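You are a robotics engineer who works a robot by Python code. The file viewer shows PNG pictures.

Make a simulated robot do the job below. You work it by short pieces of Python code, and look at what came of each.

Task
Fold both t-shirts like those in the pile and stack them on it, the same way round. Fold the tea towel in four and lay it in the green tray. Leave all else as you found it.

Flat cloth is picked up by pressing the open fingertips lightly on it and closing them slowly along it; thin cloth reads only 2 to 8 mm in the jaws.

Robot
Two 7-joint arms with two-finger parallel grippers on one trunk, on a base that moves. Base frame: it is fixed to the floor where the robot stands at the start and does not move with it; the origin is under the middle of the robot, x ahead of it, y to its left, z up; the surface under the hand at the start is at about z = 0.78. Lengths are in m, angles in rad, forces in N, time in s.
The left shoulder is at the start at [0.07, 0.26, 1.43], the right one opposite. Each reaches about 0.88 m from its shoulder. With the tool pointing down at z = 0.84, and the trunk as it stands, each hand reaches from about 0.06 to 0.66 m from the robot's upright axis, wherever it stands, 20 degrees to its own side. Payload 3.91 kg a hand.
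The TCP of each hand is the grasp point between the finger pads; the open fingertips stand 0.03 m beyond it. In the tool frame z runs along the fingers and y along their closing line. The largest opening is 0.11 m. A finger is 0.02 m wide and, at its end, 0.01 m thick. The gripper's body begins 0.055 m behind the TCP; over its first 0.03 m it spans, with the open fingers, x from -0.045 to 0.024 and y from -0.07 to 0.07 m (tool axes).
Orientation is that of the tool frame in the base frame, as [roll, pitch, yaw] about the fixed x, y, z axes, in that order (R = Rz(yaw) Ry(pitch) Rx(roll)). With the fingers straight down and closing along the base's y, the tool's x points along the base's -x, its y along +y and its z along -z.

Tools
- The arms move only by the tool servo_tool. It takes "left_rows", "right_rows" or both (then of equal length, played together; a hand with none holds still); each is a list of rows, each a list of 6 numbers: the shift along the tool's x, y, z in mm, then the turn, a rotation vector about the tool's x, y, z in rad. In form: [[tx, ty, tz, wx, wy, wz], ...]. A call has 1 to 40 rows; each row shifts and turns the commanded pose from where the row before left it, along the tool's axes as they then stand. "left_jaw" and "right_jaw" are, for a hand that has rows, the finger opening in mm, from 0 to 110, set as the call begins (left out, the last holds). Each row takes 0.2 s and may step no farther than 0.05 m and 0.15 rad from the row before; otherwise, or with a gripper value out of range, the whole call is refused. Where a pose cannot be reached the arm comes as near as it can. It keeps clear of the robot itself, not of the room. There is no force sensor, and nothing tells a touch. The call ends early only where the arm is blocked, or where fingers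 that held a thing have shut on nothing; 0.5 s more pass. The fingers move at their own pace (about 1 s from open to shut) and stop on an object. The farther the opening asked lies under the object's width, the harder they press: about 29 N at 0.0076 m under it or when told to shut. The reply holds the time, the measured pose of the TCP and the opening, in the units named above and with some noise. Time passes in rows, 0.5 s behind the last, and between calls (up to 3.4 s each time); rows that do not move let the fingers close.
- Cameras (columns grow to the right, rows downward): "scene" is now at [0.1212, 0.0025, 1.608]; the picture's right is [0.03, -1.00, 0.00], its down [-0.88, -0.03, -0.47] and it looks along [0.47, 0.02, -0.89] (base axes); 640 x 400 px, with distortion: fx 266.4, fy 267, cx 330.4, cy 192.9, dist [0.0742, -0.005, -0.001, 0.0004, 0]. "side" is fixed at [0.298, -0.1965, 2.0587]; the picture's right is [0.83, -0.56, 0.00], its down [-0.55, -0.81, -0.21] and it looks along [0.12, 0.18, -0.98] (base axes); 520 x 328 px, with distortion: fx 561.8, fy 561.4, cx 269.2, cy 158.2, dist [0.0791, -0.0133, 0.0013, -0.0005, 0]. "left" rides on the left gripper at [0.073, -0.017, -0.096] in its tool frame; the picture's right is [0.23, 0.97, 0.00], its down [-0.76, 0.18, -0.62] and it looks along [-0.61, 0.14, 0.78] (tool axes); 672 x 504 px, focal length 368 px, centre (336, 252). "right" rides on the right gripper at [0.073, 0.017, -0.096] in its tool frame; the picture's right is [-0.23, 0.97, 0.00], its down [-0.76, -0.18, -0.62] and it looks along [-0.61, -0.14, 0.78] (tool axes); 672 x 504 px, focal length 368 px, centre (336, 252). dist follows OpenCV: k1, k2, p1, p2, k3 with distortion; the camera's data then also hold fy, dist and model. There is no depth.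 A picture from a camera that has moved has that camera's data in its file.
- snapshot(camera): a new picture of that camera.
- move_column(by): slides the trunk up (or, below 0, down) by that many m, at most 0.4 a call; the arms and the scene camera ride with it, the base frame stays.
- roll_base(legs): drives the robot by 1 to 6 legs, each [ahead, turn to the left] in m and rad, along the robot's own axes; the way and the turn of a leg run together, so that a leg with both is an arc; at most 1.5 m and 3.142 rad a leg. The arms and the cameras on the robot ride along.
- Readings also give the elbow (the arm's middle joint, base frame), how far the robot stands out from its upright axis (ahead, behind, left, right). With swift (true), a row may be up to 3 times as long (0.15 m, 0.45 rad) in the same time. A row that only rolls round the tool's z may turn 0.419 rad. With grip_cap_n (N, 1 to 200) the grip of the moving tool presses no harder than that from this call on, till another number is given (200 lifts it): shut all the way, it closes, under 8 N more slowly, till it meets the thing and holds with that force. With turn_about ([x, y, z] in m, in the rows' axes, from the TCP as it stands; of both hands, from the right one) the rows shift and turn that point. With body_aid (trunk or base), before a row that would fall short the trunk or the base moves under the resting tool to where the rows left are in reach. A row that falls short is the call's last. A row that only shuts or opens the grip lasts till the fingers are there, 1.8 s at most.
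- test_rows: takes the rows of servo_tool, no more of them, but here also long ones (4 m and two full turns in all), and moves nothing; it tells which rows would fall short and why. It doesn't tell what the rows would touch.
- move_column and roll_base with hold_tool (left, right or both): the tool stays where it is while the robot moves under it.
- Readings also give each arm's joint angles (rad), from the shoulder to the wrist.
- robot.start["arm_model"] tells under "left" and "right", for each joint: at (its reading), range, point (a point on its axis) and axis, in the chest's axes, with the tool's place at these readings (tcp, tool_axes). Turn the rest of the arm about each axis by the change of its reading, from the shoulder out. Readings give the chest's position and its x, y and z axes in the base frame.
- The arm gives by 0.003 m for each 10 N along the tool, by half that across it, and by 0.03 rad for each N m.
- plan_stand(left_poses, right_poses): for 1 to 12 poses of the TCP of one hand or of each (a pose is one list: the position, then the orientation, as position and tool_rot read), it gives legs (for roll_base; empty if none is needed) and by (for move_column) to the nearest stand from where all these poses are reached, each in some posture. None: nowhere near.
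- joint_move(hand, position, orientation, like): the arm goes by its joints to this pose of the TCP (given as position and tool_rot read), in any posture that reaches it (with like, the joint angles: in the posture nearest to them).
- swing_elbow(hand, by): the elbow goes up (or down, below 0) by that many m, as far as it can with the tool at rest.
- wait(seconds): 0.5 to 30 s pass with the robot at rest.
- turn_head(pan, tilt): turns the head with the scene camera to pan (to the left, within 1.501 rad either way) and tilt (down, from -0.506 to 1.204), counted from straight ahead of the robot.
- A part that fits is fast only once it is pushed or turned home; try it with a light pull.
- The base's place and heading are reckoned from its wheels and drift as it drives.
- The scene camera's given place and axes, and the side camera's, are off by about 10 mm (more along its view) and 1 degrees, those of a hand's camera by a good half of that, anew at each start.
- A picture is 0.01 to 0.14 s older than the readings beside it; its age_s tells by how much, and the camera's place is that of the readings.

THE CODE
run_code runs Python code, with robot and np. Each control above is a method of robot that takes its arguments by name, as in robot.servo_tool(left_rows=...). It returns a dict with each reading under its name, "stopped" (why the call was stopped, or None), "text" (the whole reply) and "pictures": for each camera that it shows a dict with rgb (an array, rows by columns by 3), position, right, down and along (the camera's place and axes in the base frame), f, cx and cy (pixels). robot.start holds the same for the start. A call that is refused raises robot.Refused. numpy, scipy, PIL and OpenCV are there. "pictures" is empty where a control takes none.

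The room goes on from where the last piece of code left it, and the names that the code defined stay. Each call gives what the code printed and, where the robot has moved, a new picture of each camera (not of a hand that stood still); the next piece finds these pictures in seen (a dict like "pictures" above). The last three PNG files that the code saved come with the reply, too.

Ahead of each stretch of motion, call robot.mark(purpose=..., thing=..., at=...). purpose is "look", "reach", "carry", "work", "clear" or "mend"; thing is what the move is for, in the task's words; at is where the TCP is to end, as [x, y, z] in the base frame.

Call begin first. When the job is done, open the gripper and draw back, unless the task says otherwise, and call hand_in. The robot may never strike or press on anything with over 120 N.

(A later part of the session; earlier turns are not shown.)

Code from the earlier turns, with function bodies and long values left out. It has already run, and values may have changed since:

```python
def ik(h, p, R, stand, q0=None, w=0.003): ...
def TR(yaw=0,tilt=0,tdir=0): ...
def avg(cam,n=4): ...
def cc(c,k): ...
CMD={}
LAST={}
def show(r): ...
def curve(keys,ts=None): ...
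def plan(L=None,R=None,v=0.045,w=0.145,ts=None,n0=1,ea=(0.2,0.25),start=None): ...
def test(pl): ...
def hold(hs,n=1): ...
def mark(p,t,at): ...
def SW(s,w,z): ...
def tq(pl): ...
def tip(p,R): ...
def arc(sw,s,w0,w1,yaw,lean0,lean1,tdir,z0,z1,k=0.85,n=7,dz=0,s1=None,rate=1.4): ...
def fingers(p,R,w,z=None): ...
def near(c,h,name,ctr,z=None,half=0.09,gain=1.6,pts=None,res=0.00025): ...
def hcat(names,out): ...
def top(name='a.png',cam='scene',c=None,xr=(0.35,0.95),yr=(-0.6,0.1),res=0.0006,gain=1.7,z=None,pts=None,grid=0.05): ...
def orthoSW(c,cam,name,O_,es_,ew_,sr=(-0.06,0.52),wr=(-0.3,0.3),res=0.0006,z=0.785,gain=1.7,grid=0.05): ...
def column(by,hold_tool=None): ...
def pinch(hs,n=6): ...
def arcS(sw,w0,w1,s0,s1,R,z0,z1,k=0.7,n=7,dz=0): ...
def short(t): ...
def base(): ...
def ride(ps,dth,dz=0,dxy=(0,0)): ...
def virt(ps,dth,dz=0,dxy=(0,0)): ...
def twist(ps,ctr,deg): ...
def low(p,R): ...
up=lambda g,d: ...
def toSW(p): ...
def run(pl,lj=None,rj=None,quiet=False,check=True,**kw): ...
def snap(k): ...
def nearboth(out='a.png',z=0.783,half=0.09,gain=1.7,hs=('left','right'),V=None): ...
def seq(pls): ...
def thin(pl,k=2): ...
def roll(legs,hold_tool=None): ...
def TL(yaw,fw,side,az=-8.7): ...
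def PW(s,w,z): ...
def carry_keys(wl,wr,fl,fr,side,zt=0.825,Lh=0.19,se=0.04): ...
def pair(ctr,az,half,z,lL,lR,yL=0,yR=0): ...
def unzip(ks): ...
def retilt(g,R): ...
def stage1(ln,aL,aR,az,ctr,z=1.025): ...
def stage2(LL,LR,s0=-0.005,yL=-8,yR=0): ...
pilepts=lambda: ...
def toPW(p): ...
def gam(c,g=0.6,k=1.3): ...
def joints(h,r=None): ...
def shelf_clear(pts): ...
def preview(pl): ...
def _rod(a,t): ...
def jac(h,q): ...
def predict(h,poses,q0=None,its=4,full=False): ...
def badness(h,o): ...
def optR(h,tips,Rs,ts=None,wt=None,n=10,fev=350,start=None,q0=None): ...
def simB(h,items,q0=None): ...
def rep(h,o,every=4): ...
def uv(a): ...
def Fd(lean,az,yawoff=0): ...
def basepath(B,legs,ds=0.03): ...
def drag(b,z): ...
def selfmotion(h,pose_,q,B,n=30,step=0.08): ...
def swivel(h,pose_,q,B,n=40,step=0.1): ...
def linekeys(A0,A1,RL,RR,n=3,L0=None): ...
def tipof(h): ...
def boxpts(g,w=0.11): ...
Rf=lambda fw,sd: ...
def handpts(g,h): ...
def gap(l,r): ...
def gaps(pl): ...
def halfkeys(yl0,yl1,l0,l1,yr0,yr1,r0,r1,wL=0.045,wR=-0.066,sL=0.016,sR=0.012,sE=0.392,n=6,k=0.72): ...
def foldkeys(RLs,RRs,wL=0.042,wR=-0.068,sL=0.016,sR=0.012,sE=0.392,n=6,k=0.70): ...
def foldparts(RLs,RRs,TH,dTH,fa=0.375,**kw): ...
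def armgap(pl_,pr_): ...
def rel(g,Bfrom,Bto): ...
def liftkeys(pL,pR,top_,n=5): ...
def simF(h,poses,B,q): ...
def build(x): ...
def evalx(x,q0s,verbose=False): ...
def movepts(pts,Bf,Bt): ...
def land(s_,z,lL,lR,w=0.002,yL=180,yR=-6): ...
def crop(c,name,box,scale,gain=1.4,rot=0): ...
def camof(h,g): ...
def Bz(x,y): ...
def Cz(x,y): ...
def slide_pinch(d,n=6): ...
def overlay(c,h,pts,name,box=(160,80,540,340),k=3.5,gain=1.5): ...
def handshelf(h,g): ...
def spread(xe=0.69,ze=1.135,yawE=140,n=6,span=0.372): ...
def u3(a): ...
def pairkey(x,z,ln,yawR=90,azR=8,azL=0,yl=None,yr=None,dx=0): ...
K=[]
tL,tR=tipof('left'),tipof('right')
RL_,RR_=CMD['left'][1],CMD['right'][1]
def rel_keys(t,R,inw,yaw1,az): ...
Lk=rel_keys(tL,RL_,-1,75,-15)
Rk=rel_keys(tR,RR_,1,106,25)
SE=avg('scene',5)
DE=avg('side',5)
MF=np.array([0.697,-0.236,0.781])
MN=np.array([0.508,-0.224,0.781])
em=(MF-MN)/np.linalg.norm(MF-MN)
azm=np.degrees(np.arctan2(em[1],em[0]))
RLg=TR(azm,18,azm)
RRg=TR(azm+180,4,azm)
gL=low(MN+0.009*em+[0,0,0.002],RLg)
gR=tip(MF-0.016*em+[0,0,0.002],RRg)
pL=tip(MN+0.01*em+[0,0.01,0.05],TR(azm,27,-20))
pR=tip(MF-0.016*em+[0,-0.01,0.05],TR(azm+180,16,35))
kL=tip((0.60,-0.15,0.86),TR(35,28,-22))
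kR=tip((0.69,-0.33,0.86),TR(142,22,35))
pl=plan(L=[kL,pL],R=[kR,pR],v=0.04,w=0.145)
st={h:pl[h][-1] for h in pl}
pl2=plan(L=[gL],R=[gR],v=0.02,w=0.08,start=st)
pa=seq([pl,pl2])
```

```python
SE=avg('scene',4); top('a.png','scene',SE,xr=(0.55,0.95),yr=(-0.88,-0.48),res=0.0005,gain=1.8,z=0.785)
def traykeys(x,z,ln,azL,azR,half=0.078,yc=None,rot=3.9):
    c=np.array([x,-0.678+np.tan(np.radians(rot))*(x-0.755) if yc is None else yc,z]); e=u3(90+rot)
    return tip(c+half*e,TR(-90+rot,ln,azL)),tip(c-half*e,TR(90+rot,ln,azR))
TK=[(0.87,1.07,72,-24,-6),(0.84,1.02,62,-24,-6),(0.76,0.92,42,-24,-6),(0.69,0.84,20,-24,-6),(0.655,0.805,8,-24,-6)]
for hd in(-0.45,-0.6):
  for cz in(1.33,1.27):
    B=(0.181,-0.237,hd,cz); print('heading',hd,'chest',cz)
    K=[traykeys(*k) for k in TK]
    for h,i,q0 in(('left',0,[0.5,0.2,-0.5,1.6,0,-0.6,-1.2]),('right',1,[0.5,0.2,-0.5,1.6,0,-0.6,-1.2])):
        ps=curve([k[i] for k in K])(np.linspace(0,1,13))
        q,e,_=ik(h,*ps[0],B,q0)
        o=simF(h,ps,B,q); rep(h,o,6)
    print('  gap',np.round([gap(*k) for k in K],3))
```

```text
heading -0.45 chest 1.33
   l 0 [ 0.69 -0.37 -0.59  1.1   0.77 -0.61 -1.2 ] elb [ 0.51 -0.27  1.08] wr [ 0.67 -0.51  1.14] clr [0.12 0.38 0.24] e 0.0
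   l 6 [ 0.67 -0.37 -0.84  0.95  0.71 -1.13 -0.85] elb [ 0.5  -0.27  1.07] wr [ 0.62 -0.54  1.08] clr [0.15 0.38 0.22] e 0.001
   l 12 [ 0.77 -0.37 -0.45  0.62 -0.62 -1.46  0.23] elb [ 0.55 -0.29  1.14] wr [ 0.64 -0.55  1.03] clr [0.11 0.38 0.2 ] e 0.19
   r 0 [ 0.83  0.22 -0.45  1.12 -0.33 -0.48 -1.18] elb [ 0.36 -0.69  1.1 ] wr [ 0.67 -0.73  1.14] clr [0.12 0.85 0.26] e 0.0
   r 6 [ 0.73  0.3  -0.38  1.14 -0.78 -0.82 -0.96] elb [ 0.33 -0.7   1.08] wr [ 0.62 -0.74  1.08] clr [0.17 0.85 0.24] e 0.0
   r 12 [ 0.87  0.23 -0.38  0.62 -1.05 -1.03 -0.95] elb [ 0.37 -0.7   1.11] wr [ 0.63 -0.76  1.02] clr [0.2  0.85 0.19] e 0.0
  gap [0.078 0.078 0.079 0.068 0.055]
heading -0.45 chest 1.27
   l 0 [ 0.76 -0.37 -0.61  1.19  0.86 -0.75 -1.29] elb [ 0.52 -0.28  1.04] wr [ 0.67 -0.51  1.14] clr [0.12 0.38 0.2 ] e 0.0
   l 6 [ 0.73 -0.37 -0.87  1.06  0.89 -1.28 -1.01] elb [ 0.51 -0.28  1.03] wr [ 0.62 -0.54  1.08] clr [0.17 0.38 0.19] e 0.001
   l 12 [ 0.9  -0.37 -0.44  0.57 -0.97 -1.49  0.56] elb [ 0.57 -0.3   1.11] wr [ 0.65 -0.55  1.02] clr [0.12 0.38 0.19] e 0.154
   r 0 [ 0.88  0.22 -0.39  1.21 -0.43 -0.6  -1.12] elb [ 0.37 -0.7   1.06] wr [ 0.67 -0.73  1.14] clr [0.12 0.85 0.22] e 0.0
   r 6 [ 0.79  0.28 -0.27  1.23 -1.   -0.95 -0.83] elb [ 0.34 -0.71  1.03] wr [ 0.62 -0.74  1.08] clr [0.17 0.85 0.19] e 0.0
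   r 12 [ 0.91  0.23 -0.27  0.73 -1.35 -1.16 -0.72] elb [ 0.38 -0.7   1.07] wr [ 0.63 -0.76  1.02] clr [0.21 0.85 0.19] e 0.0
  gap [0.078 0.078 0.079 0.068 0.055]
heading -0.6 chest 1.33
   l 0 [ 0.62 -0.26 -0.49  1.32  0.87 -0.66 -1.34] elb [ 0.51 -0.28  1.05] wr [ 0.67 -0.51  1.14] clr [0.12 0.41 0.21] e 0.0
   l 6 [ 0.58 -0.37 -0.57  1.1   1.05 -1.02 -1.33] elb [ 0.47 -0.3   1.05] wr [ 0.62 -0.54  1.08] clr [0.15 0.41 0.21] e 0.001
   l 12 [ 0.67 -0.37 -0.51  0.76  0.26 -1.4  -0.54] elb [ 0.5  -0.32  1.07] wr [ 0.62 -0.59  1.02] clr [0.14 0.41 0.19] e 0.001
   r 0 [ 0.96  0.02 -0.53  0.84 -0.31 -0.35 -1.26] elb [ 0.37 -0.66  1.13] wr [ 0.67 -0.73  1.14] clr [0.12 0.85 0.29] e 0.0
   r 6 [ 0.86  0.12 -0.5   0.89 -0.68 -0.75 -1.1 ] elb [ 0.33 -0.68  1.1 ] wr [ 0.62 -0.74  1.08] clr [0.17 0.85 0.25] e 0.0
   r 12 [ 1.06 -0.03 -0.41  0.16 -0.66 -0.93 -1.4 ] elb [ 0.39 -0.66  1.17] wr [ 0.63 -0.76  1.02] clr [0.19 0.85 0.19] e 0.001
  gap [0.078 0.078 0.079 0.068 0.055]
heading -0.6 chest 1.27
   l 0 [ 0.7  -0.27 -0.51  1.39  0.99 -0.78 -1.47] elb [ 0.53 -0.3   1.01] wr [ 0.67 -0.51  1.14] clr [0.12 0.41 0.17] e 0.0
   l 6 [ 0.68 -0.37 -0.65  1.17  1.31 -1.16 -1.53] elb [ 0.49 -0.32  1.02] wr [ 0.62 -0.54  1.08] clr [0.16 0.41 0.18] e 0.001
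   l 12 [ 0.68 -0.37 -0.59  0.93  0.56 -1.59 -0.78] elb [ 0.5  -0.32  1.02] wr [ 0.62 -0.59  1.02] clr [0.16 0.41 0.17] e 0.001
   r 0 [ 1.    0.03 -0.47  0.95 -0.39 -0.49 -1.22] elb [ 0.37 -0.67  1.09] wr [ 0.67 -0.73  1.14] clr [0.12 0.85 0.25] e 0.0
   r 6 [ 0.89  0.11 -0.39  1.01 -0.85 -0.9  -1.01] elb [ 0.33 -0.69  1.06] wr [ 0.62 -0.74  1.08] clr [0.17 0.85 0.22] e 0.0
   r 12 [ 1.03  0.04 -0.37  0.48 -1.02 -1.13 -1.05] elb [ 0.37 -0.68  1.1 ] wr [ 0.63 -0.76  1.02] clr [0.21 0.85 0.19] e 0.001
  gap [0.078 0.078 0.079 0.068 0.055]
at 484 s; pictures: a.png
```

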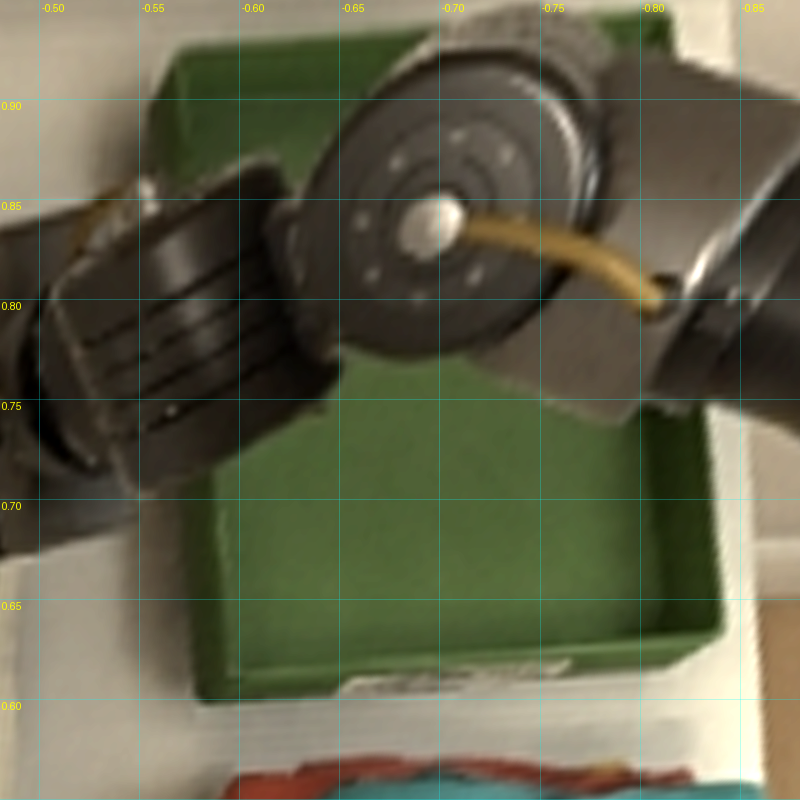

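```python
Bc=(*base(),LAST['chest position'][2]); dzc=-0.085
B1=(Bc[0],Bc[1],Bc[2],Bc[3]+dzc); legs=[[0,-0.50],[0.055,-0.13]]; B2=basepath(B1,legs)[-1]; print(np.round(B2,3))
sw=swivel('right',CMD['right'],LAST['right_joint angles'],Bc,n=16); rep('right',sw,5)
def chain(qR0,verbose=True):
    up_=np.array([0,0,-dzc])
    pL=tip(MN+0.01*em+[0,0.005,0.03]+up_,TR(azm,36,-22)); pR=tip(MF-0.016*em+[0,-0.005,0.03]+up_,TR(azm+180,24,32))
    kL=tip((0.60,-0.15,0.885),TR(35,32,-20)); kR=tip((0.69,-0.33,0.885),TR(142,25,30))
    pl=plan(L=[kL,pL],R=[kR,pR],v=0.04,w=0.145)
    st={h:(pl[h][-1][0]-up_,pl[h][-1][1]) for h in pl}; pl2=plan(L=[gL],R=[gR],v=0.02,w=0.08,start=st)
    st={'left':gL,'right':gR}
    def lk(c,az,z,lL,lR,half=0.079):
        e=u3(az); c=np.r_[c,z]
        return tip(c-half*e,TR(az,*lL)),tip(c+half*e,TR(az+180,*lR))
    K=[lk((0.60,-0.23),azm,0.83,(24,-20),(18,25),0.081),lk((0.61,-0.23),-15,0.90,(36,-30),(32,28)),lk((0.64,-0.23),-35,0.98,(56,-18),(52,24)),lk((0.68,-0.23),-50,1.05,(72,-5),(70,20))]
    pl3=plan(L=[k[0] for k in K],R=[k[1] for k in K],v=0.035,w=0.13,start=st)
    st={h:rel(pl3[h][-1],B1,B2) for h in pl3}
    TK=[(0.87,1.06,72,-28,-10),(0.84,1.015,63,-28,-10),(0.76,0.92,44,-28,-10),(0.69,0.845,26,-28,-10),(0.657,0.812,18,-28,-10)]
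    K=[traykeys(*k) for k in TK]
    pl4=plan(L=[K[0][0]],R=[K[0][1]],v=0.035,start=st); st={h:pl4[h][-1] for h in pl4}
    pl5=plan(L=[k[0] for k in K[1:]],R=[k[1] for k in K[1:]],v=0.03,start=st)
    for h,q in(('left',LAST['left_joint angles']),('right',qR0)):
        for nm,p_,B in(('approach',pl,Bc),('down',pl2,B1),('lift',pl3,B1),('out',pl4,B2),('lay',pl5,B2)):
            o=simF(h,p_[h],B,q); q=o[-1][0]
            print(h[0],nm,len(o),'q',np.round(q,2),'elb',np.round(o[-1][1][3],2),'clr',np.round(np.min([shelf_clear(x[1]) for x in o],0),2),'q6min',round(min(x[0][5] for x in o),2),'|q5|',round(max(abs(x[0][4]) for x in o),2),'e',round(max(x[2] for x in o),3))
    print([round(gaps(p_).min(),3) for p_ in(pl,pl2,pl3,pl4,pl5)])
    return pl,pl2,pl3,pl4,pl5
P=chain(sw[8][0])
```

```text
[ 0.228 -0.266 -0.62   1.332]
   r 0 [ 0.79  0.63 -1.38  1.65 -0.81 -0.74  0.29] elb [ 0.49 -0.69  1.19] wr [ 0.61 -0.46  1.07] clr [0.11 0.82 0.23] e 0
   r 5 [ 0.58  0.58 -1.01  1.63 -0.94 -0.84  0.1 ] elb [ 0.45 -0.68  1.15] wr [ 0.61 -0.46  1.07] clr [0.13 0.82 0.23] e 0
   r 10 [ 0.39  0.47 -0.65  1.62 -1.04 -0.97 -0.11] elb [ 0.41 -0.65  1.11] wr [ 0.61 -0.46  1.07] clr [0.15 0.82 0.23] e 0
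   r 15 [ 0.25  0.31 -0.32  1.61 -1.1  -1.12 -0.37] elb [ 0.37 -0.6   1.07] wr [ 0.61 -0.46  1.07] clr [0.17 0.82 0.23] e 0
l approach 13 q [ 0.89  0.24 -2.19  2.01  0.23 -1.46  1.95] elb [0.53 0.09 1.17] clr [0.1  0.17 0.21] q6min -1.46 |q5| 0.8 e 0.001
l down 6 q [ 0.23  0.18 -1.18  1.85 -0.03 -1.62  1.15] elb [0.34 0.07 0.97] clr [0.18 0.23 0.13] q6min -1.62 |q5| 0.18 e 0.001
l lift 15 q [ 0.47  0.23 -0.91  2.39 -1.42 -1.98  1.39] elb [0.43 0.09 1.01] clr [0.14 0.19 0.13] q6min -1.98 |q5| 1.42 e 0.026
l out 10 q [ 1.39  0.28 -1.81  1.63 -0.65 -1.41  1.47] elb [ 0.78 -0.24  1.26] clr [-0.04  0.44  0.17] q6min -1.98 |q5| 1.42 e 0.021
l lay 14 q [ 0.79 -0.11 -1.02  1.03 -1.16 -1.21  1.23] elb [ 0.62 -0.31  1.08] clr [-0.04  0.44  0.19] q6min -1.41 |q5| 1.18 e 0.001
r approach 13 q [ 0.75  0.23 -1.23  1.54 -1.04 -0.97 -0.77] elb [ 0.52 -0.55  1.15] clr [0.11 0.65 0.23] q6min -0.97 |q5| 1.04 e 0.001
r down 6 q [ 0.87 -0.04 -1.18  0.99 -1.38 -0.84 -0.71] elb [ 0.55 -0.45  1.1 ] clr [0.15 0.6  0.17] q6min -0.96 |q5| 1.38 e 0.001
r lift 15 q [ 0.95  0.42 -1.88  2.16  1.42 -1.12 -1.7 ] elb [ 0.54 -0.62  1.12] clr [0.09 0.6  0.17] q6min -1.28 |q5| 1.42 e 0.002
r out 10 q [ 1.25  0.28 -1.65  1.19  0.03 -0.49 -0.33] elb [ 0.38 -0.78  1.21] clr [0.11 0.87 0.24] q6min -1.14 |q5| 1.29 e 0.002
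r lay 14 q [ 1.17  0.31 -1.67  1.07 -0.87 -0.3  -0.04] elb [ 0.36 -0.78  1.19] clr [0.11 0.87 0.19] q6min -0.51 |q5| 0.87 e 0.001
[np.float64(0.066), np.float64(0.085), np.float64(0.059), np.float64(0.077), np.float64(0.066)]
at 484 s; pictures: none, as the robot has not moved
```

```python
B1=Bc; legs=[[0,-0.52],[0.06,-0.13]]; B2=basepath(B1,legs)[-1]; print(np.round(B2,3))
def lk(c,az,z,lL,lR,half=0.079):
    e=u3(az); c=np.r_[c,z]
    return tip(c-half*e,TR(az,*lL)),tip(c+half*e,TR(az+180,*lR))
def chain(qR0,aL=-40,KL=None,TK=None):
    pL=tip(MN+0.01*em+[0,0.008,0.04],TR(azm,27,aL)); pR=tip(MF-0.016*em+[0,-0.008,0.04],TR(azm+180,16,32))
    kL=tip((0.60,-0.15,0.845),TR(35,30,aL+8)); kR=tip((0.69,-0.33,0.85),TR(142,22,30))
    pl=plan(L=[kL,pL],R=[kR,pR],v=0.04,w=0.145)
    st={h:pl[h][-1] for h in pl}; pl2=plan(L=[gL],R=[gR],v=0.02,w=0.08,start=st)
    st={'left':gL,'right':gR}
    K=KL or [lk((0.60,-0.23),azm,0.83,(26,-28),(18,28),0.081),lk((0.61,-0.23),-15,0.90,(42,-34),(32,30)),lk((0.64,-0.23),-35,0.98,(60,-24),(50,26)),lk((0.68,-0.23),-50,1.06,(72,-16),(66,22))]
    pl3=plan(L=[k[0] for k in K],R=[k[1] for k in K],v=0.035,w=0.13,start=st)
    st={h:rel(pl3[h][-1],B1,B2) for h in pl3}
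    TK=TK or [(0.87,1.06,70,-36,-12),(0.84,1.015,62,-36,-12),(0.76,0.92,44,-36,-12),(0.69,0.845,26,-36,-12),(0.657,0.812,18,-36,-12)]
    K=[traykeys(*k) for k in TK]
    pl4=plan(L=[K[0][0]],R=[K[0][1]],v=0.035,start=st); st={h:pl4[h][-1] for h in pl4}
    pl5=plan(L=[k[0] for k in K[1:]],R=[k[1] for k in K[1:]],v=0.03,start=st)
    for h,q in(('left',LAST['left_joint angles']),('right',qR0)):
        for nm,p_,B in(('approach',pl,Bc),('down',pl2,B1),('lift',pl3,B1),('out',pl4,B2),('lay',pl5,B2)):
            o=simF(h,p_[h],B,q); q=o[-1][0]
            print(h[0],nm,len(o),'q',np.round(q,2),'elb',np.round(o[-1][1][3],2),'clr',np.round(np.min([shelf_clear(x[1]) for x in o],0),2),'q6min',round(min(x[0][5] for x in o),2),'|q5|',round(max(abs(x[0][4]) for x in o),2),'e',round(max(x[2] for x in o),3))
    print([round(gaps(p_).min(),3) for p_ in(pl,pl2,pl3,pl4,pl5)])
    return pl,pl2,pl3,pl4,pl5
P=chain(sw[10][0])
```

```text
[ 0.232 -0.27  -0.64   1.417]
l approach 13 q [ 0.29  0.38 -1.33  1.8  -0.18 -1.11  1.51] elb [0.36 0.14 1.07] clr [0.18 0.19 0.18] q6min -1.27 |q5| 0.8 e 0.001
l down 5 q [ 0.31  0.19 -1.31  1.57 -0.25 -1.36  1.49] elb [0.37 0.07 1.06] clr [0.24 0.21 0.16] q6min -1.36 |q5| 0.25 e 0.0
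l lift 15 q [ 0.33  0.35 -1.57  2.19  1.43 -0.69 -0.81] elb [0.36 0.13 1.07] clr [0.07 0.19 0.16] q6min -1.35 |q5| 1.43 e 0.064
l out 10 q [ 0.74  0.33 -1.34  1.53  0.76 -0.97 -0.2 ] elb [ 0.7  -0.18  1.15] clr [-0.01  0.45  0.23] q6min -0.98 |q5| 1.42 e 0.001
l lay 14 q [ 0.43 -0.16 -0.8   1.02  0.07 -1.22 -0.12] elb [ 0.53 -0.27  1.09] clr [-0.01  0.45  0.19] q6min -1.22 |q5| 0.75 e 0.001
r approach 13 q [ 0.7   0.14 -1.22  1.22 -0.92 -0.88 -1.01] elb [ 0.51 -0.51  1.14] clr [0.15 0.64 0.2 ] q6min -0.97 |q5| 1.04 e 0.001
r down 5 q [ 0.78 -0.1  -1.21  0.7  -0.99 -0.8  -1.12] elb [ 0.52 -0.42  1.16] clr [0.12 0.6  0.17] q6min -0.88 |q5| 0.99 e 0.001
r lift 15 q [ 0.62  0.51 -1.48  2.03  0.76 -0.97 -1.38] elb [ 0.46 -0.65  1.14] clr [0.12 0.6  0.17] q6min -1.08 |q5| 0.99 e 0.002
r out 10 q [ 0.96  0.14 -1.27  0.97  0.05 -0.38 -0.8 ] elb [ 0.37 -0.72  1.21] clr [0.11 0.87 0.28] q6min -0.97 |q5| 0.7 e 0.002
r lay 14 q [ 0.88  0.16 -1.21  0.68 -0.76 -0.48 -0.63] elb [ 0.35 -0.72  1.19] clr [0.11 0.87 0.19] q6min -0.53 |q5| 0.76 e 0.001
[np.float64(0.061), np.float64(0.084), np.float64(0.071), np.float64(0.079), np.float64(0.071)]
at 484 s; pictures: none, as the robot has not moved
```

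```python
for aL in(-55,-70):
    print('aL',aL)
    KL=[lk((0.60,-0.23),azm,0.83,(28,aL+15),(18,28),0.081),lk((0.61,-0.23),-15,0.90,(42,aL+5),(32,30)),lk((0.64,-0.23),-35,0.98,(58,aL+14),(50,26)),lk((0.68,-0.23),-50,1.06,(70,aL+26),(66,22))]
    P=chain(sw[10][0],aL,KL)
```

```text
aL -55
l approach 13 q [ 0.12  0.33 -0.95  1.78 -0.52 -1.03  1.48] elb [0.31 0.13 1.06] clr [0.18 0.22 0.18] q6min -1.27 |q5| 0.83 e 0.0
l down 6 q [ 0.3   0.19 -1.31  1.57 -0.18 -1.36  1.41] elb [0.37 0.07 1.06] clr [0.24 0.22 0.16] q6min -1.36 |q5| 0.49 e 0.001
l lift 16 q [ 0.24  0.55 -1.29  2.24  0.76 -0.75 -0.22] elb [0.33 0.2  1.09] clr [0.18 0.12 0.16] q6min -1.35 |q5| 0.76 e 0.002
l out 10 q [ 0.63  0.28 -1.16  1.53  0.75 -0.9  -0.37] elb [ 0.67 -0.18  1.12] clr [0.01 0.38 0.25] q6min -0.92 |q5| 0.76 e 0.001
l lay 14 q [ 0.41 -0.19 -0.76  1.01  0.21 -1.21 -0.28] elb [ 0.52 -0.27  1.09] clr [0.01 0.45 0.19] q6min -1.21 |q5| 0.74 e 0.001
r approach 13 q [ 0.7   0.14 -1.22  1.22 -0.92 -0.88 -1.01] elb [ 0.51 -0.51  1.14] clr [0.15 0.64 0.2 ] q6min -0.97 |q5| 1.04 e 0.001
r down 6 q [ 0.78 -0.1  -1.21  0.7  -0.99 -0.8  -1.12] elb [ 0.52 -0.42  1.16] clr [0.12 0.6  0.17] q6min -0.88 |q5| 1.0 e 0.002
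r lift 16 q [ 0.62  0.51 -1.48  2.03  0.76 -0.97 -1.38] elb [ 0.46 -0.65  1.14] clr [0.12 0.6  0.17] q6min -1.07 |q5| 0.99 e 0.002
r out 10 q [ 0.96  0.14 -1.27  0.97  0.05 -0.38 -0.8 ] elb [ 0.37 -0.72  1.21] clr [0.11 0.87 0.28] q6min -0.97 |q5| 0.7 e 0.002
r lay 14 q [ 0.88  0.16 -1.2   0.68 -0.76 -0.48 -0.63] elb [ 0.35 -0.72  1.19] clr [0.11 0.87 0.19] q6min -0.54 |q5| 0.76 e 0.001
[np.float64(0.055), np.float64(0.076), np.float64(0.07), np.float64(0.079), np.float64(0.071)]
aL -70
l approach 13 q [ 0.05  0.22 -0.64  1.71 -0.9  -1.    1.53] elb [0.29 0.09 1.05] clr [0.18 0.25 0.18] q6min -1.27 |q5| 1.11 e 0.0
l down 8 q [ 0.3   0.19 -1.31  1.57 -0.17 -1.36  1.41] elb [0.37 0.07 1.06] clr [0.24 0.26 0.16] q6min -1.36 |q5| 0.87 e 0.0
l lift 17 q [ 0.04  0.55 -0.68  2.21 -0.21 -0.6   0.43] elb [0.28 0.21 1.09] clr [0.16 0.13 0.16] q6min -1.34 |q5| 0.7 e 0.002
l out 10 q [ 0.46  0.13 -0.81  1.54  0.67 -0.77 -0.67] elb [ 0.61 -0.19  1.09] clr [0.04 0.34 0.22] q6min -0.87 |q5| 0.67 e 0.002
l lay 14 q [ 0.37 -0.27 -0.65  0.98  0.46 -1.16 -0.61] elb [ 0.49 -0.29  1.09] clr [0.04 0.45 0.19] q6min -1.16 |q5| 0.68 e 0.001
r approach 13 q [ 0.7   0.14 -1.22  1.22 -0.92 -0.88 -1.01] elb [ 0.51 -0.51  1.14] clr [0.15 0.64 0.2 ] q6min -0.97 |q5| 1.04 e 0.001
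r down 8 q [ 0.78 -0.1  -1.21  0.69 -0.98 -0.8  -1.12] elb [ 0.52 -0.42  1.16] clr [0.12 0.6  0.17] q6min -0.88 |q5| 1.0 e 0.001
r lift 17 q [ 0.62  0.51 -1.48  2.03  0.76 -0.97 -1.38] elb [ 0.46 -0.65  1.14] clr [0.12 0.6  0.17] q6min -1.08 |q5| 0.99 e 0.002
r out 10 q [ 0.96  0.14 -1.27  0.97  0.05 -0.38 -0.8 ] elb [ 0.37 -0.72  1.21] clr [0.11 0.87 0.28] q6min -0.97 |q5| 0.7 e 0.002
r lay 14 q [ 0.88  0.16 -1.2   0.68 -0.76 -0.48 -0.63] elb [ 0.35 -0.72  1.19] clr [0.11 0.87 0.19] q6min -0.54 |q5| 0.76 e 0.001
[np.float64(0.048), np.float64(0.066), np.float64(0.066), np.float64(0.079), np.float64(0.071)]
at 484 s; pictures: none, as the robot has not moved
```

```python
aL=-50
pL=tip(MN+0.01*em+[0,0.008,0.04],TR(azm,26,aL)); pR=tip(MF-0.016*em+[0,-0.008,0.04],TR(azm+180,16,32))
kL=tip((0.60,-0.15,0.845),TR(35,30,aL+8)); kR=tip((0.69,-0.33,0.85),TR(142,22,30))
mark('reach','tea towel',pR[0])
r=robot.swing_elbow(hand='right',by=-0.09); show(r)
pl=plan(L=[kL,pL],R=[kR,pR],v=0.04,w=0.145); preview(pl); print(gaps(pl).min())
run(pl,lj=50,rj=50)
VL=avg('left',3); VR=avg('right',3)
near(VL,'left','t1.png',(0.55,-0.225),z=0.785,half=0.08,gain=1.6,res=0.00022,pts=fingers(*gL,0.05))
near(VR,'right','t2.png',(0.66,-0.235),z=0.785,half=0.08,gain=1.6,res=0.00022,pts=fingers(*gR,0.05))
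hcat(['t1.png','t2.png'],'a.png')
```

```text
t 485.2 stopped None base [0.1812, -0.2372, 0.01] chest z 1.4168
  left [ 0.6942 -0.0494  0.8922] w 0.0343 err [ 0.1 -0.3  0.4] [0.001 0.005 0.004] elbow [0.354, 0.073, 1.055] q [ 0.2   0.15 -0.2   1.6  -0.83 -1.29  2.35]
  right [ 0.6793 -0.4286  0.8924] w 0.0343 err [ 0.5 -0.9  0.6] [-0.002 -0.002 -0.001] elbow [0.4139, -0.651, 1.108] q [ 0.4   0.47 -0.68  1.62 -1.04 -0.97 -0.09]
  left q [ 0.15  0.35 -1.04  1.8  -0.44 -1.07  1.49] elbow [0.32 0.13 1.06] clear shelf/rack/table [0.183 0.212 0.184] q6 min -1.27
  right q [ 0.71  0.13 -1.23  1.22 -0.92 -0.88 -0.99] elbow [ 0.51 -0.51  1.14] clear shelf/rack/table [0.142 0.641 0.198] q6 min -0.97
0.056
t 488.8 stopped None base [0.1812, -0.2372, 0.01] chest z 1.4175
  left [ 0.5096 -0.2075  0.8481] w 0.0503 err [ 0.1 -0.9  0.1] [-0.002 -0.002  0.001] elbow [0.32, 0.128, 1.059] q [ 0.15  0.35 -1.03  1.79 -0.43 -1.07  1.47]
  right [ 0.675  -0.2479  0.8504] w 0.0503 err [ 1.  -0.5  0.6] [-0.    -0.001 -0.004] elbow [0.511, -0.515, 1.138] q [ 0.72  0.13 -1.24  1.22 -0.92 -0.87 -0.98]
at 489 s; pictures: scene, right, left, side, a.png
```

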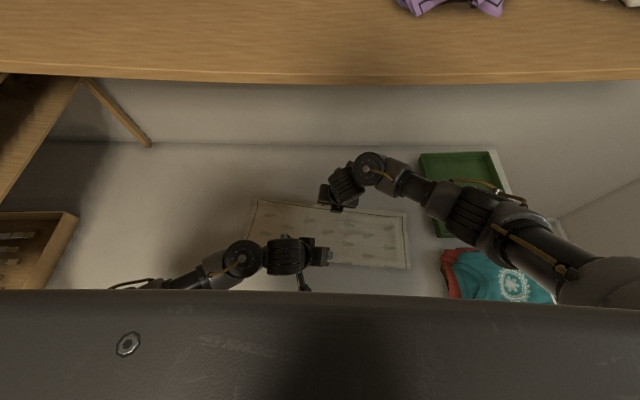

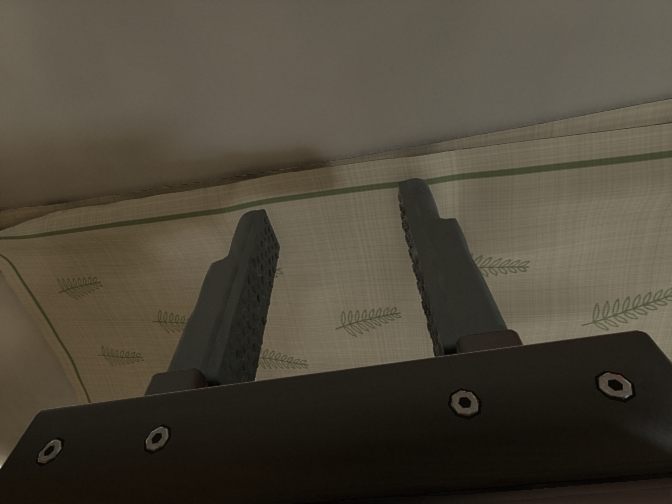

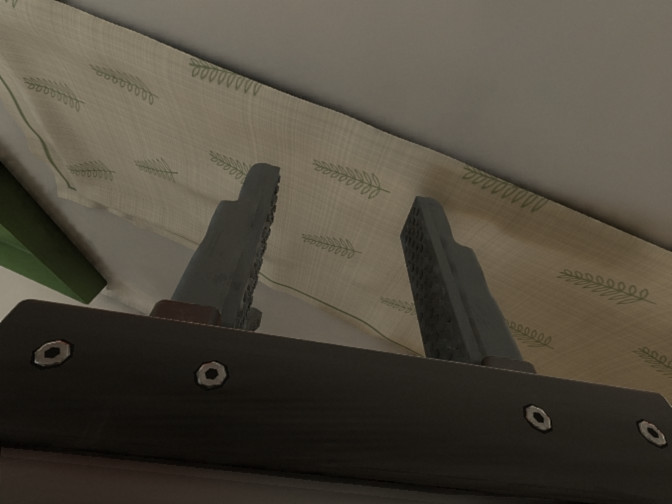

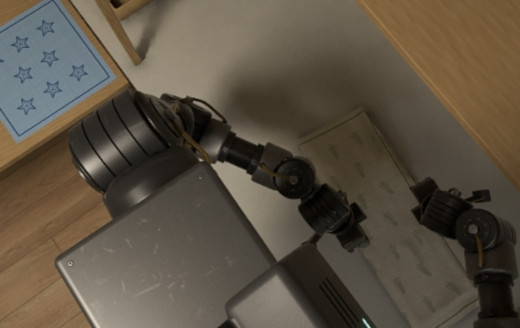

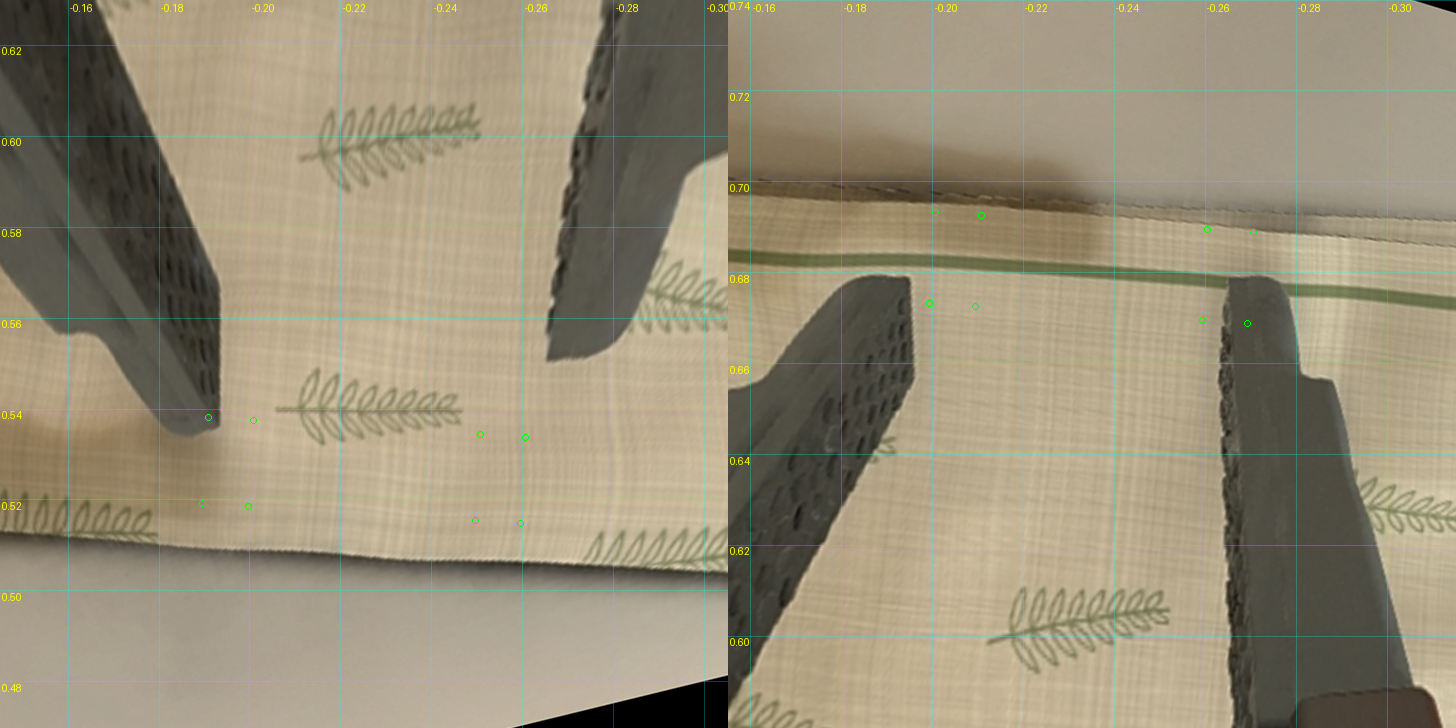

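```python
gL=low(np.array([0.5145,-0.224,0.7812]),TR(azm,16,azm)); gR=tip(np.array([0.6795,-0.235,0.7815]),TR(azm+180,2,azm))
kL=(gL[0]+[0,0,0.012],gL[1]); kR=(gR[0]+[0,0,0.012],gR[1])
pl=plan(L=[kL,gL],R=[kR,gR],v=0.02,w=0.09,ts=np.array([0,0.72,1])); preview(pl); print(gaps(pl).min(),len(pl['left']))
mark('reach','tea towel',gR[0])
run(pl)
r=run(hold(['left','right'],9),lj=0,rj=0,grip_cap_n=7.5,quiet=True); print('slow',r['left_grip_width'],r['right_grip_width'])
run(hold(['left','right'],2),lj=0,rj=0,grip_cap_n=25)
crop(snap('left'),'t1.png',(220,100,480,300),2.8,1.6); crop(snap('right'),'t2.png',(200,100,460,300),2.8,1.8); hcat(['t1.png','t2.png'],'a.png')
```

```text
left q [ 0.27  0.18 -1.24  1.57 -0.31 -1.36  1.47] elbow [0.36 0.06 1.06] clear shelf/rack/table [0.245 0.224 0.16 ] q6 min -1.39
  right q [ 0.8  -0.14 -1.22  0.61 -1.   -0.75 -1.13] elbow [ 0.53 -0.41  1.17] clear shelf/rack/table [0.111 0.602 0.166] q6 min -0.87
0.077 7
t 490.7 stopped None base [0.1812, -0.2372, 0.009] chest z 1.4176
  left [ 0.5158 -0.2248  0.8132] w 0.0503 err [-0.  -0.7  0.4] [-0.006 -0.003 -0.003] elbow [0.362, 0.065, 1.057] q [ 0.27  0.18 -1.24  1.57 -0.29 -1.36  1.46]
  right [ 0.6791 -0.2355  0.8127] w 0.0503 err [ 0.6 -0.6  1.2] [ 0.001 -0.002 -0.002] elbow [0.528, -0.415, 1.167] q [ 0.8  -0.13 -1.22  0.62 -1.   -0.75 -1.12]
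slow 0.0043 0.0111
t 496.4 stopped None base [0.1812, -0.2372, 0.01] chest z 1.4175
  left [ 0.5159 -0.2251  0.8134] w 0.0032 err [ 0.1 -1.   0.6] [ 0.    -0.002 -0.003] elbow [0.362, 0.064, 1.057] q [ 0.27  0.18 -1.24  1.57 -0.29 -1.36  1.46]
  right [ 0.6789 -0.2354  0.8127] w 0.0099 err [ 0.4 -0.5  1.2] [ 0.    -0.003 -0.002] elbow [0.528, -0.415, 1.166] q [ 0.8  -0.13 -1.22  0.62 -1.   -0.75 -1.12]
at 496 s; pictures: scene, right, left, side, a.png
```

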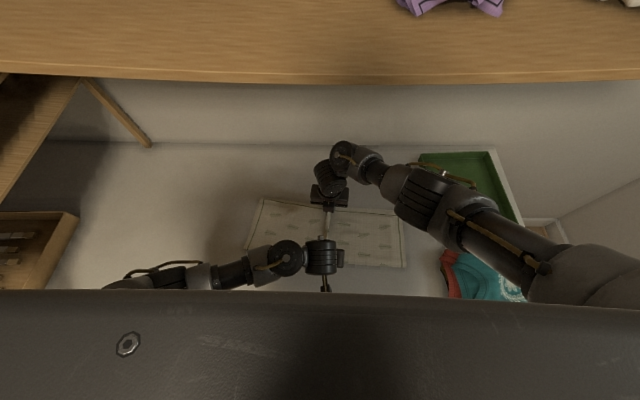

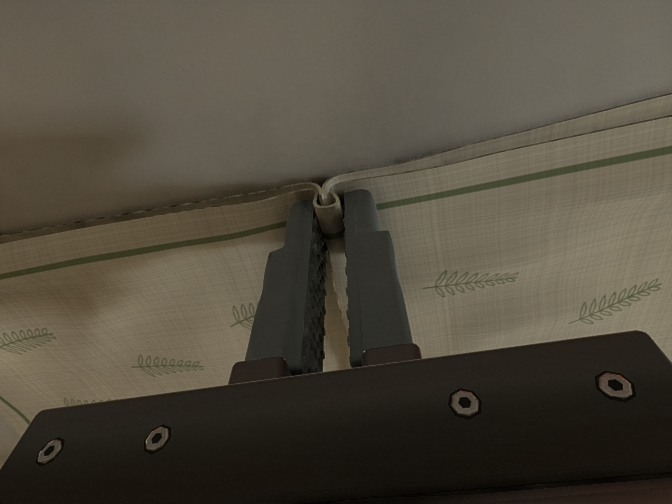

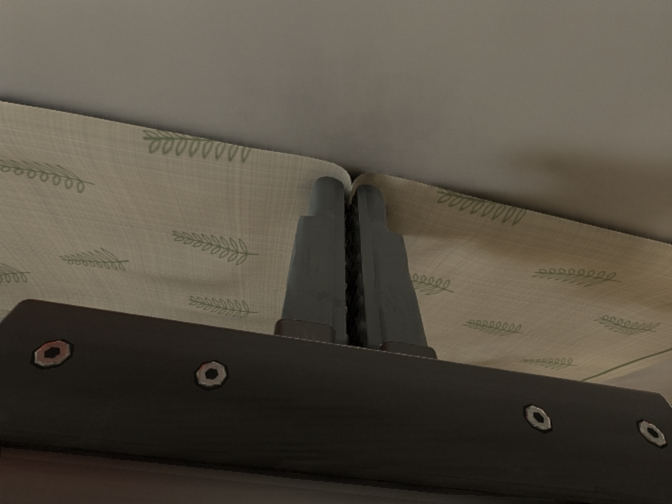

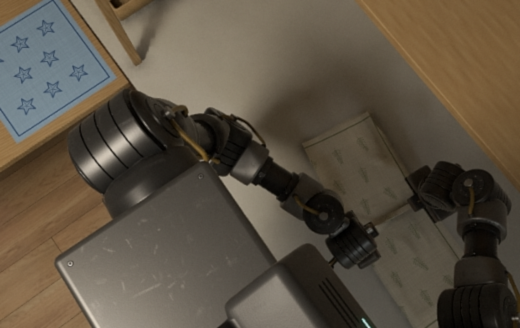

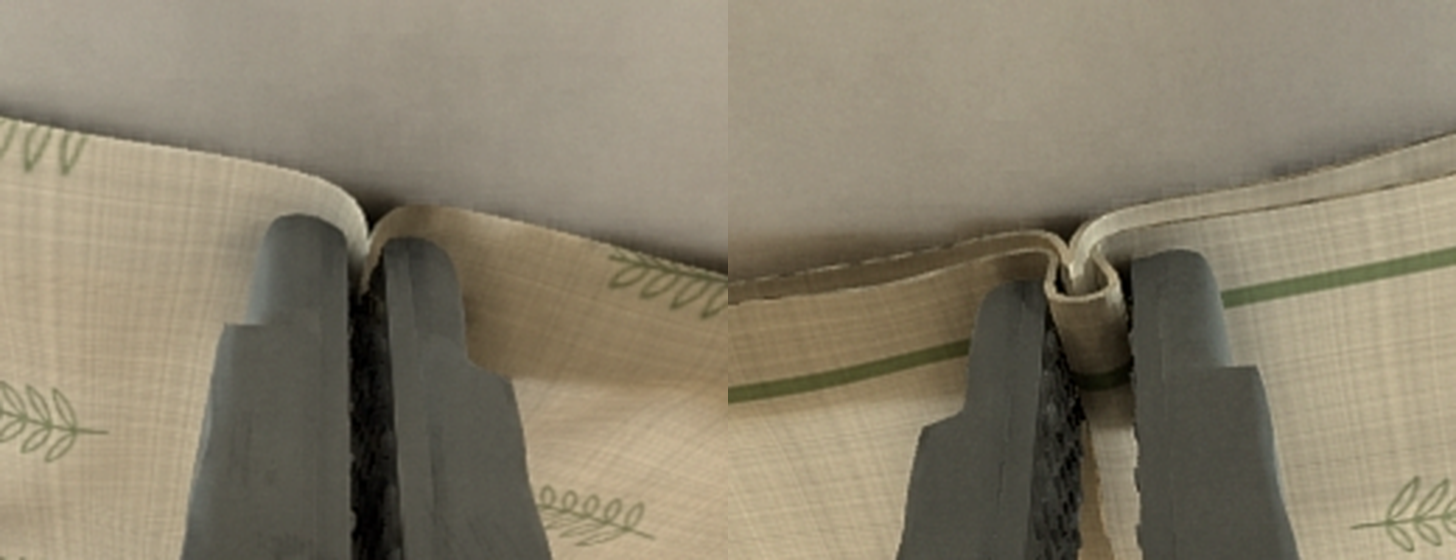

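```python
tL,tR=tipof('left'),tipof('right'); print(tL,tR,np.linalg.norm(tL-tR))
HF=0.0775
def mis(K,az): return [round(np.degrees(np.arccos(abs(g[1][:,0]@u3(az)))),0) for g in K]
for aL in(0,-12):
    spec=[((0.602,-0.23),-10,0.83,(24,-32+aL),(14,28)),((0.605,-0.23),-36,0.89,(34,-36+aL),(26,28)),((0.62,-0.23),-64,0.96,(48,-30+aL),(44,24)),((0.65,-0.23),-78,1.03,(60,-26+aL),(58,20)),((0.67,-0.23),-80,1.072,(66,-24+aL),(64,18))]
    K=[lk(*s_,half=HF) for s_ in spec]; print([mis(k,s_[1]) for k,s_ in zip(K,spec)])
    pl=plan(L=[k[0] for k in K],R=[k[1] for k in K],v=0.03,w=0.12); print(len(pl['left']),gaps(pl).min())
    for h in pl: rep(h,predict(h,pl[h]),4)
    print(short(tq(pl))[:200])
```

```text
[ 0.5241 -0.2246  0.784 ] [ 0.6795 -0.235   0.7815] 0.15577306258552953
[[np.float64(22.0), np.float64(11.0)], [np.float64(34.0), np.float64(11.0)], [np.float64(39.0), np.float64(1.0)], [np.float64(36.0), np.float64(8.0)], [np.float64(35.0), np.float64(8.0)]]
20 0.08
   l 0 [ 0.27  0.19 -1.23  1.58 -0.29 -1.36  1.45] elb [0.36 0.07 1.06] wr [ 0.46 -0.22  1.  ] clr [0.25 0.28 0.16] e 0.0
   l 4 [ 0.34  0.4  -1.34  1.88 -0.26 -1.23  1.39] elb [0.38 0.14 1.08] wr [ 0.44 -0.16  1.04] clr [0.23 0.21 0.21] e 0.001
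   l 8 [ 0.61  0.55 -1.74  2.07  0.15 -1.17  0.95] elb [0.44 0.2  1.14] wr [ 0.44 -0.11  1.08] clr [0.17 0.15 0.24] e 0.0
   l 12 [ 0.75  0.55 -2.04  2.15  0.94 -1.1   0.03] elb [0.47 0.2  1.16] wr [ 0.44 -0.08  1.1 ] clr [0.14 0.15 0.25] e 0.001
   l 16 [ 0.74  0.54 -1.96  2.23  1.3  -0.98 -0.68] elb [0.47 0.19 1.16] wr [ 0.46 -0.07  1.14] clr [0.14 0.16 0.27] e 0.0
   l 19 [ 0.73  0.52 -1.9   2.26  1.38 -0.95 -0.84] elb [0.47 0.19 1.16] wr [ 0.47 -0.07  1.16] clr [0.14 0.16 0.28] e 0.0
   r 0 [ 0.79 -0.12 -1.22  0.66 -1.01 -0.76 -1.1 ] elb [ 0.53 -0.42  1.16] wr [ 0.67 -0.24  1.  ] clr [0.11 0.6  0.17] e 0.0
   r 4 [ 0.68  0.15 -1.14  1.32 -1.04 -0.97 -0.74] elb [ 0.5  -0.52  1.13] wr [ 0.62 -0.28  1.06] clr [0.14 0.65 0.22] e 0.001
   r 8 [ 0.53  0.31 -1.01  1.71 -0.93 -1.12 -0.45] elb [ 0.46 -0.59  1.11] wr [ 0.58 -0.33  1.09] clr [0.13 0.69 0.26] e 0.001
   r 12 [ 0.5   0.52 -1.28  2.01 -0.08 -1.19 -0.58] elb [ 0.43 -0.66  1.12] wr [ 0.52 -0.36  1.11] clr [0.16 0.72 0.27] e 0.0
   r 16 [ 0.55  0.44 -1.62  2.15  1.27 -1.08 -1.36] elb [ 0.44 -0.63  1.11] wr [ 0.49 -0.37  1.15] clr [0.15 0.73 0.27] e 0.0
   r 19 [ 0.55  0.4  -1.57  2.19  1.39 -1.03 -1.53] elb [ 0.44 -0.61  1.11] wr [ 0.5  -0.37  1.17] clr [0.13 0.73 0.27] e 0.0
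every row is in reach
[[np.float64(20.0), np.float64(11.0)], [np.float64(33.0), np.float64(11.0)], [np.float64(44.0), np.float64(1.0)], [np.float64(45.0), np.float64(8.0)], [np.float64(46.0), np.float64(8.0)]]
20 0.077
   l 0 [ 0.27  0.19 -1.23  1.58 -0.29 -1.36  1.45] elb [0.36 0.07 1.06] wr [ 0.46 -0.22  1.  ] clr [0.25 0.28 0.16] e 0.0
   l 4 [ 0.19  0.36 -1.05  1.85 -0.48 -1.15  1.37] elb [0.33 0.13 1.06] wr [ 0.46 -0.15  1.04] clr [0.24 0.22 0.2 ] e 0.0
   l 8 [ 0.29  0.56 -1.16  2.04 -0.4  -1.02  1.05] elb [0.36 0.2  1.1 ] wr [ 0.46 -0.09  1.08] clr [0.21 0.15 0.24] e 0.0
   l 12 [ 0.31  0.67 -1.21  2.15 -0.05 -0.92  0.41] elb [0.36 0.24 1.12] wr [ 0.46 -0.05  1.1 ] clr [0.2  0.11 0.26] e 0.001
   l 16 [ 0.33  0.71 -1.15  2.22  0.15 -0.82 -0.07] elb [0.36 0.25 1.13] wr [ 0.49 -0.04  1.14] clr [0.15 0.1  0.29] e 0.0
   l 19 [ 0.35  0.7  -1.12  2.25  0.2  -0.81 -0.15] elb [0.37 0.25 1.13] wr [ 0.49 -0.04  1.16] clr [0.13 0.1  0.29] e 0.0
   r 0 [ 0.79 -0.12 -1.22  0.66 -1.01 -0.76 -1.1 ] elb [ 0.53 -0.42  1.16] wr [ 0.67 -0.24  1.  ] clr [0.11 0.6  0.17] e 0.0
   r 4 [ 0.68  0.15 -1.14  1.32 -1.04 -0.97 -0.74] elb [ 0.5  -0.52  1.13] wr [ 0.62 -0.28  1.06] clr [0.14 0.65 0.22] e 0.001
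   r 8 [ 0.53  0.31 -1.01  1.71 -0.93 -1.12 -0.45] elb [ 0.46 -0.59  1.11] wr [ 0.58 -0.33  1.09] clr [0.13 0.69 0.26] e 0.001
   r 12 [ 0.5   0.52 -1.28  2.01 -0.08 -1.19 -0.58] elb [ 0.43 -0.66  1.12] wr [ 0.52 -0.36  1.11] clr [0.16 0.72 0.27] e 0.0
   r 16 [ 0.55  0.44 -1.62  2.15  1.27 -1.08 -1.36] elb [ 0.44 -0.63  1.11] wr [ 0.49 -0.37  1.15] clr [0.15 0.73 0.27] e 0.0
   r 19 [ 0.55  0.4  -1.57  2.19  1.39 -1.03 -1.53] elb [ 0.44 -0.61  1.11] wr [ 0.5  -0.37  1.17] clr [0.13 0.73 0.27] e 0.0
every row is in reach
at 496 s; pictures: scene, side
```

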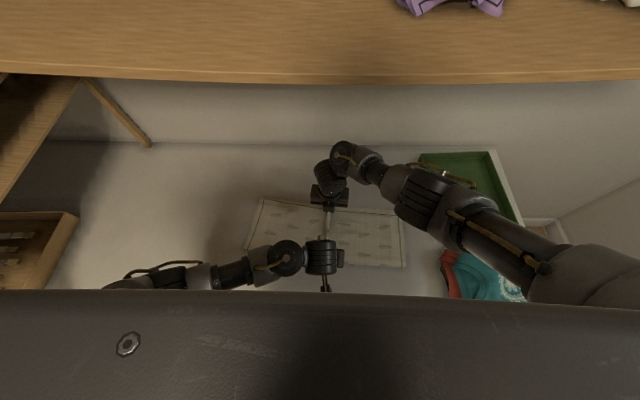

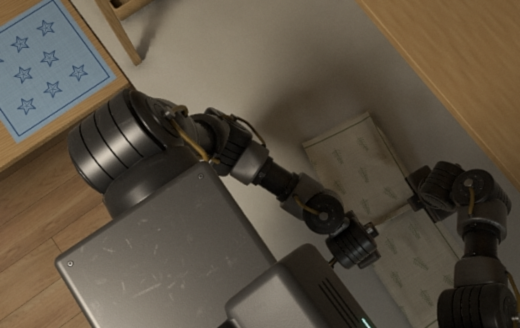

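```python
aL=-6
spec=[((0.602,-0.23),-10,0.83,(24,-32+aL),(14,28)),((0.605,-0.23),-34,0.89,(34,-36+aL),(26,28)),((0.62,-0.23),-62,0.96,(48,-30+aL),(44,25)),((0.65,-0.23),-76,1.03,(60,-26+aL),(58,23)),((0.67,-0.23),-78,1.072,(66,-24+aL),(64,22))]
K=[lk(*s_,half=HF) for s_ in spec]
pl=plan(L=[k[0] for k in K],R=[k[1] for k in K],v=0.03,w=0.12); preview(pl)
mark('work','tea towel',K[-1][1][0])
run(pl)
SE=avg('scene',2); crop(SE,'a.png',(250,120,410,260),7,1.7)
```

```text
left q [ 0.48  0.66 -1.45  2.27  0.7  -0.89 -0.44] elbow [0.4  0.23 1.14] clear shelf/rack/table [0.141 0.112 0.163] q6 min -1.36
  right q [ 0.5   0.49 -1.45  2.19  1.01 -1.03 -1.25] elbow [ 0.43 -0.65  1.11] clear shelf/rack/table [0.114 0.604 0.17 ] q6 min -1.17
t 500.6 stopped None base [0.1812, -0.2372, 0.01] chest z 1.4168
  left [ 0.6302 -0.1423  1.0852] w 0.0032 err [ 0.  -1.8  1. ] [ 0.003 -0.001  0.005] elbow [0.404, 0.228, 1.137] q [ 0.5   0.65 -1.47  2.27  0.74 -0.91 -0.47]
  right [ 0.6615 -0.3166  1.0856] w 0.0026 err [ 0.4 -0.7  0.4] [-0.003  0.001 -0.005] elbow [0.423, -0.643, 1.109] q [ 0.48  0.48 -1.42  2.2   1.02 -1.04 -1.27]
at 501 s; pictures: scene, right, left, side, a.png
```

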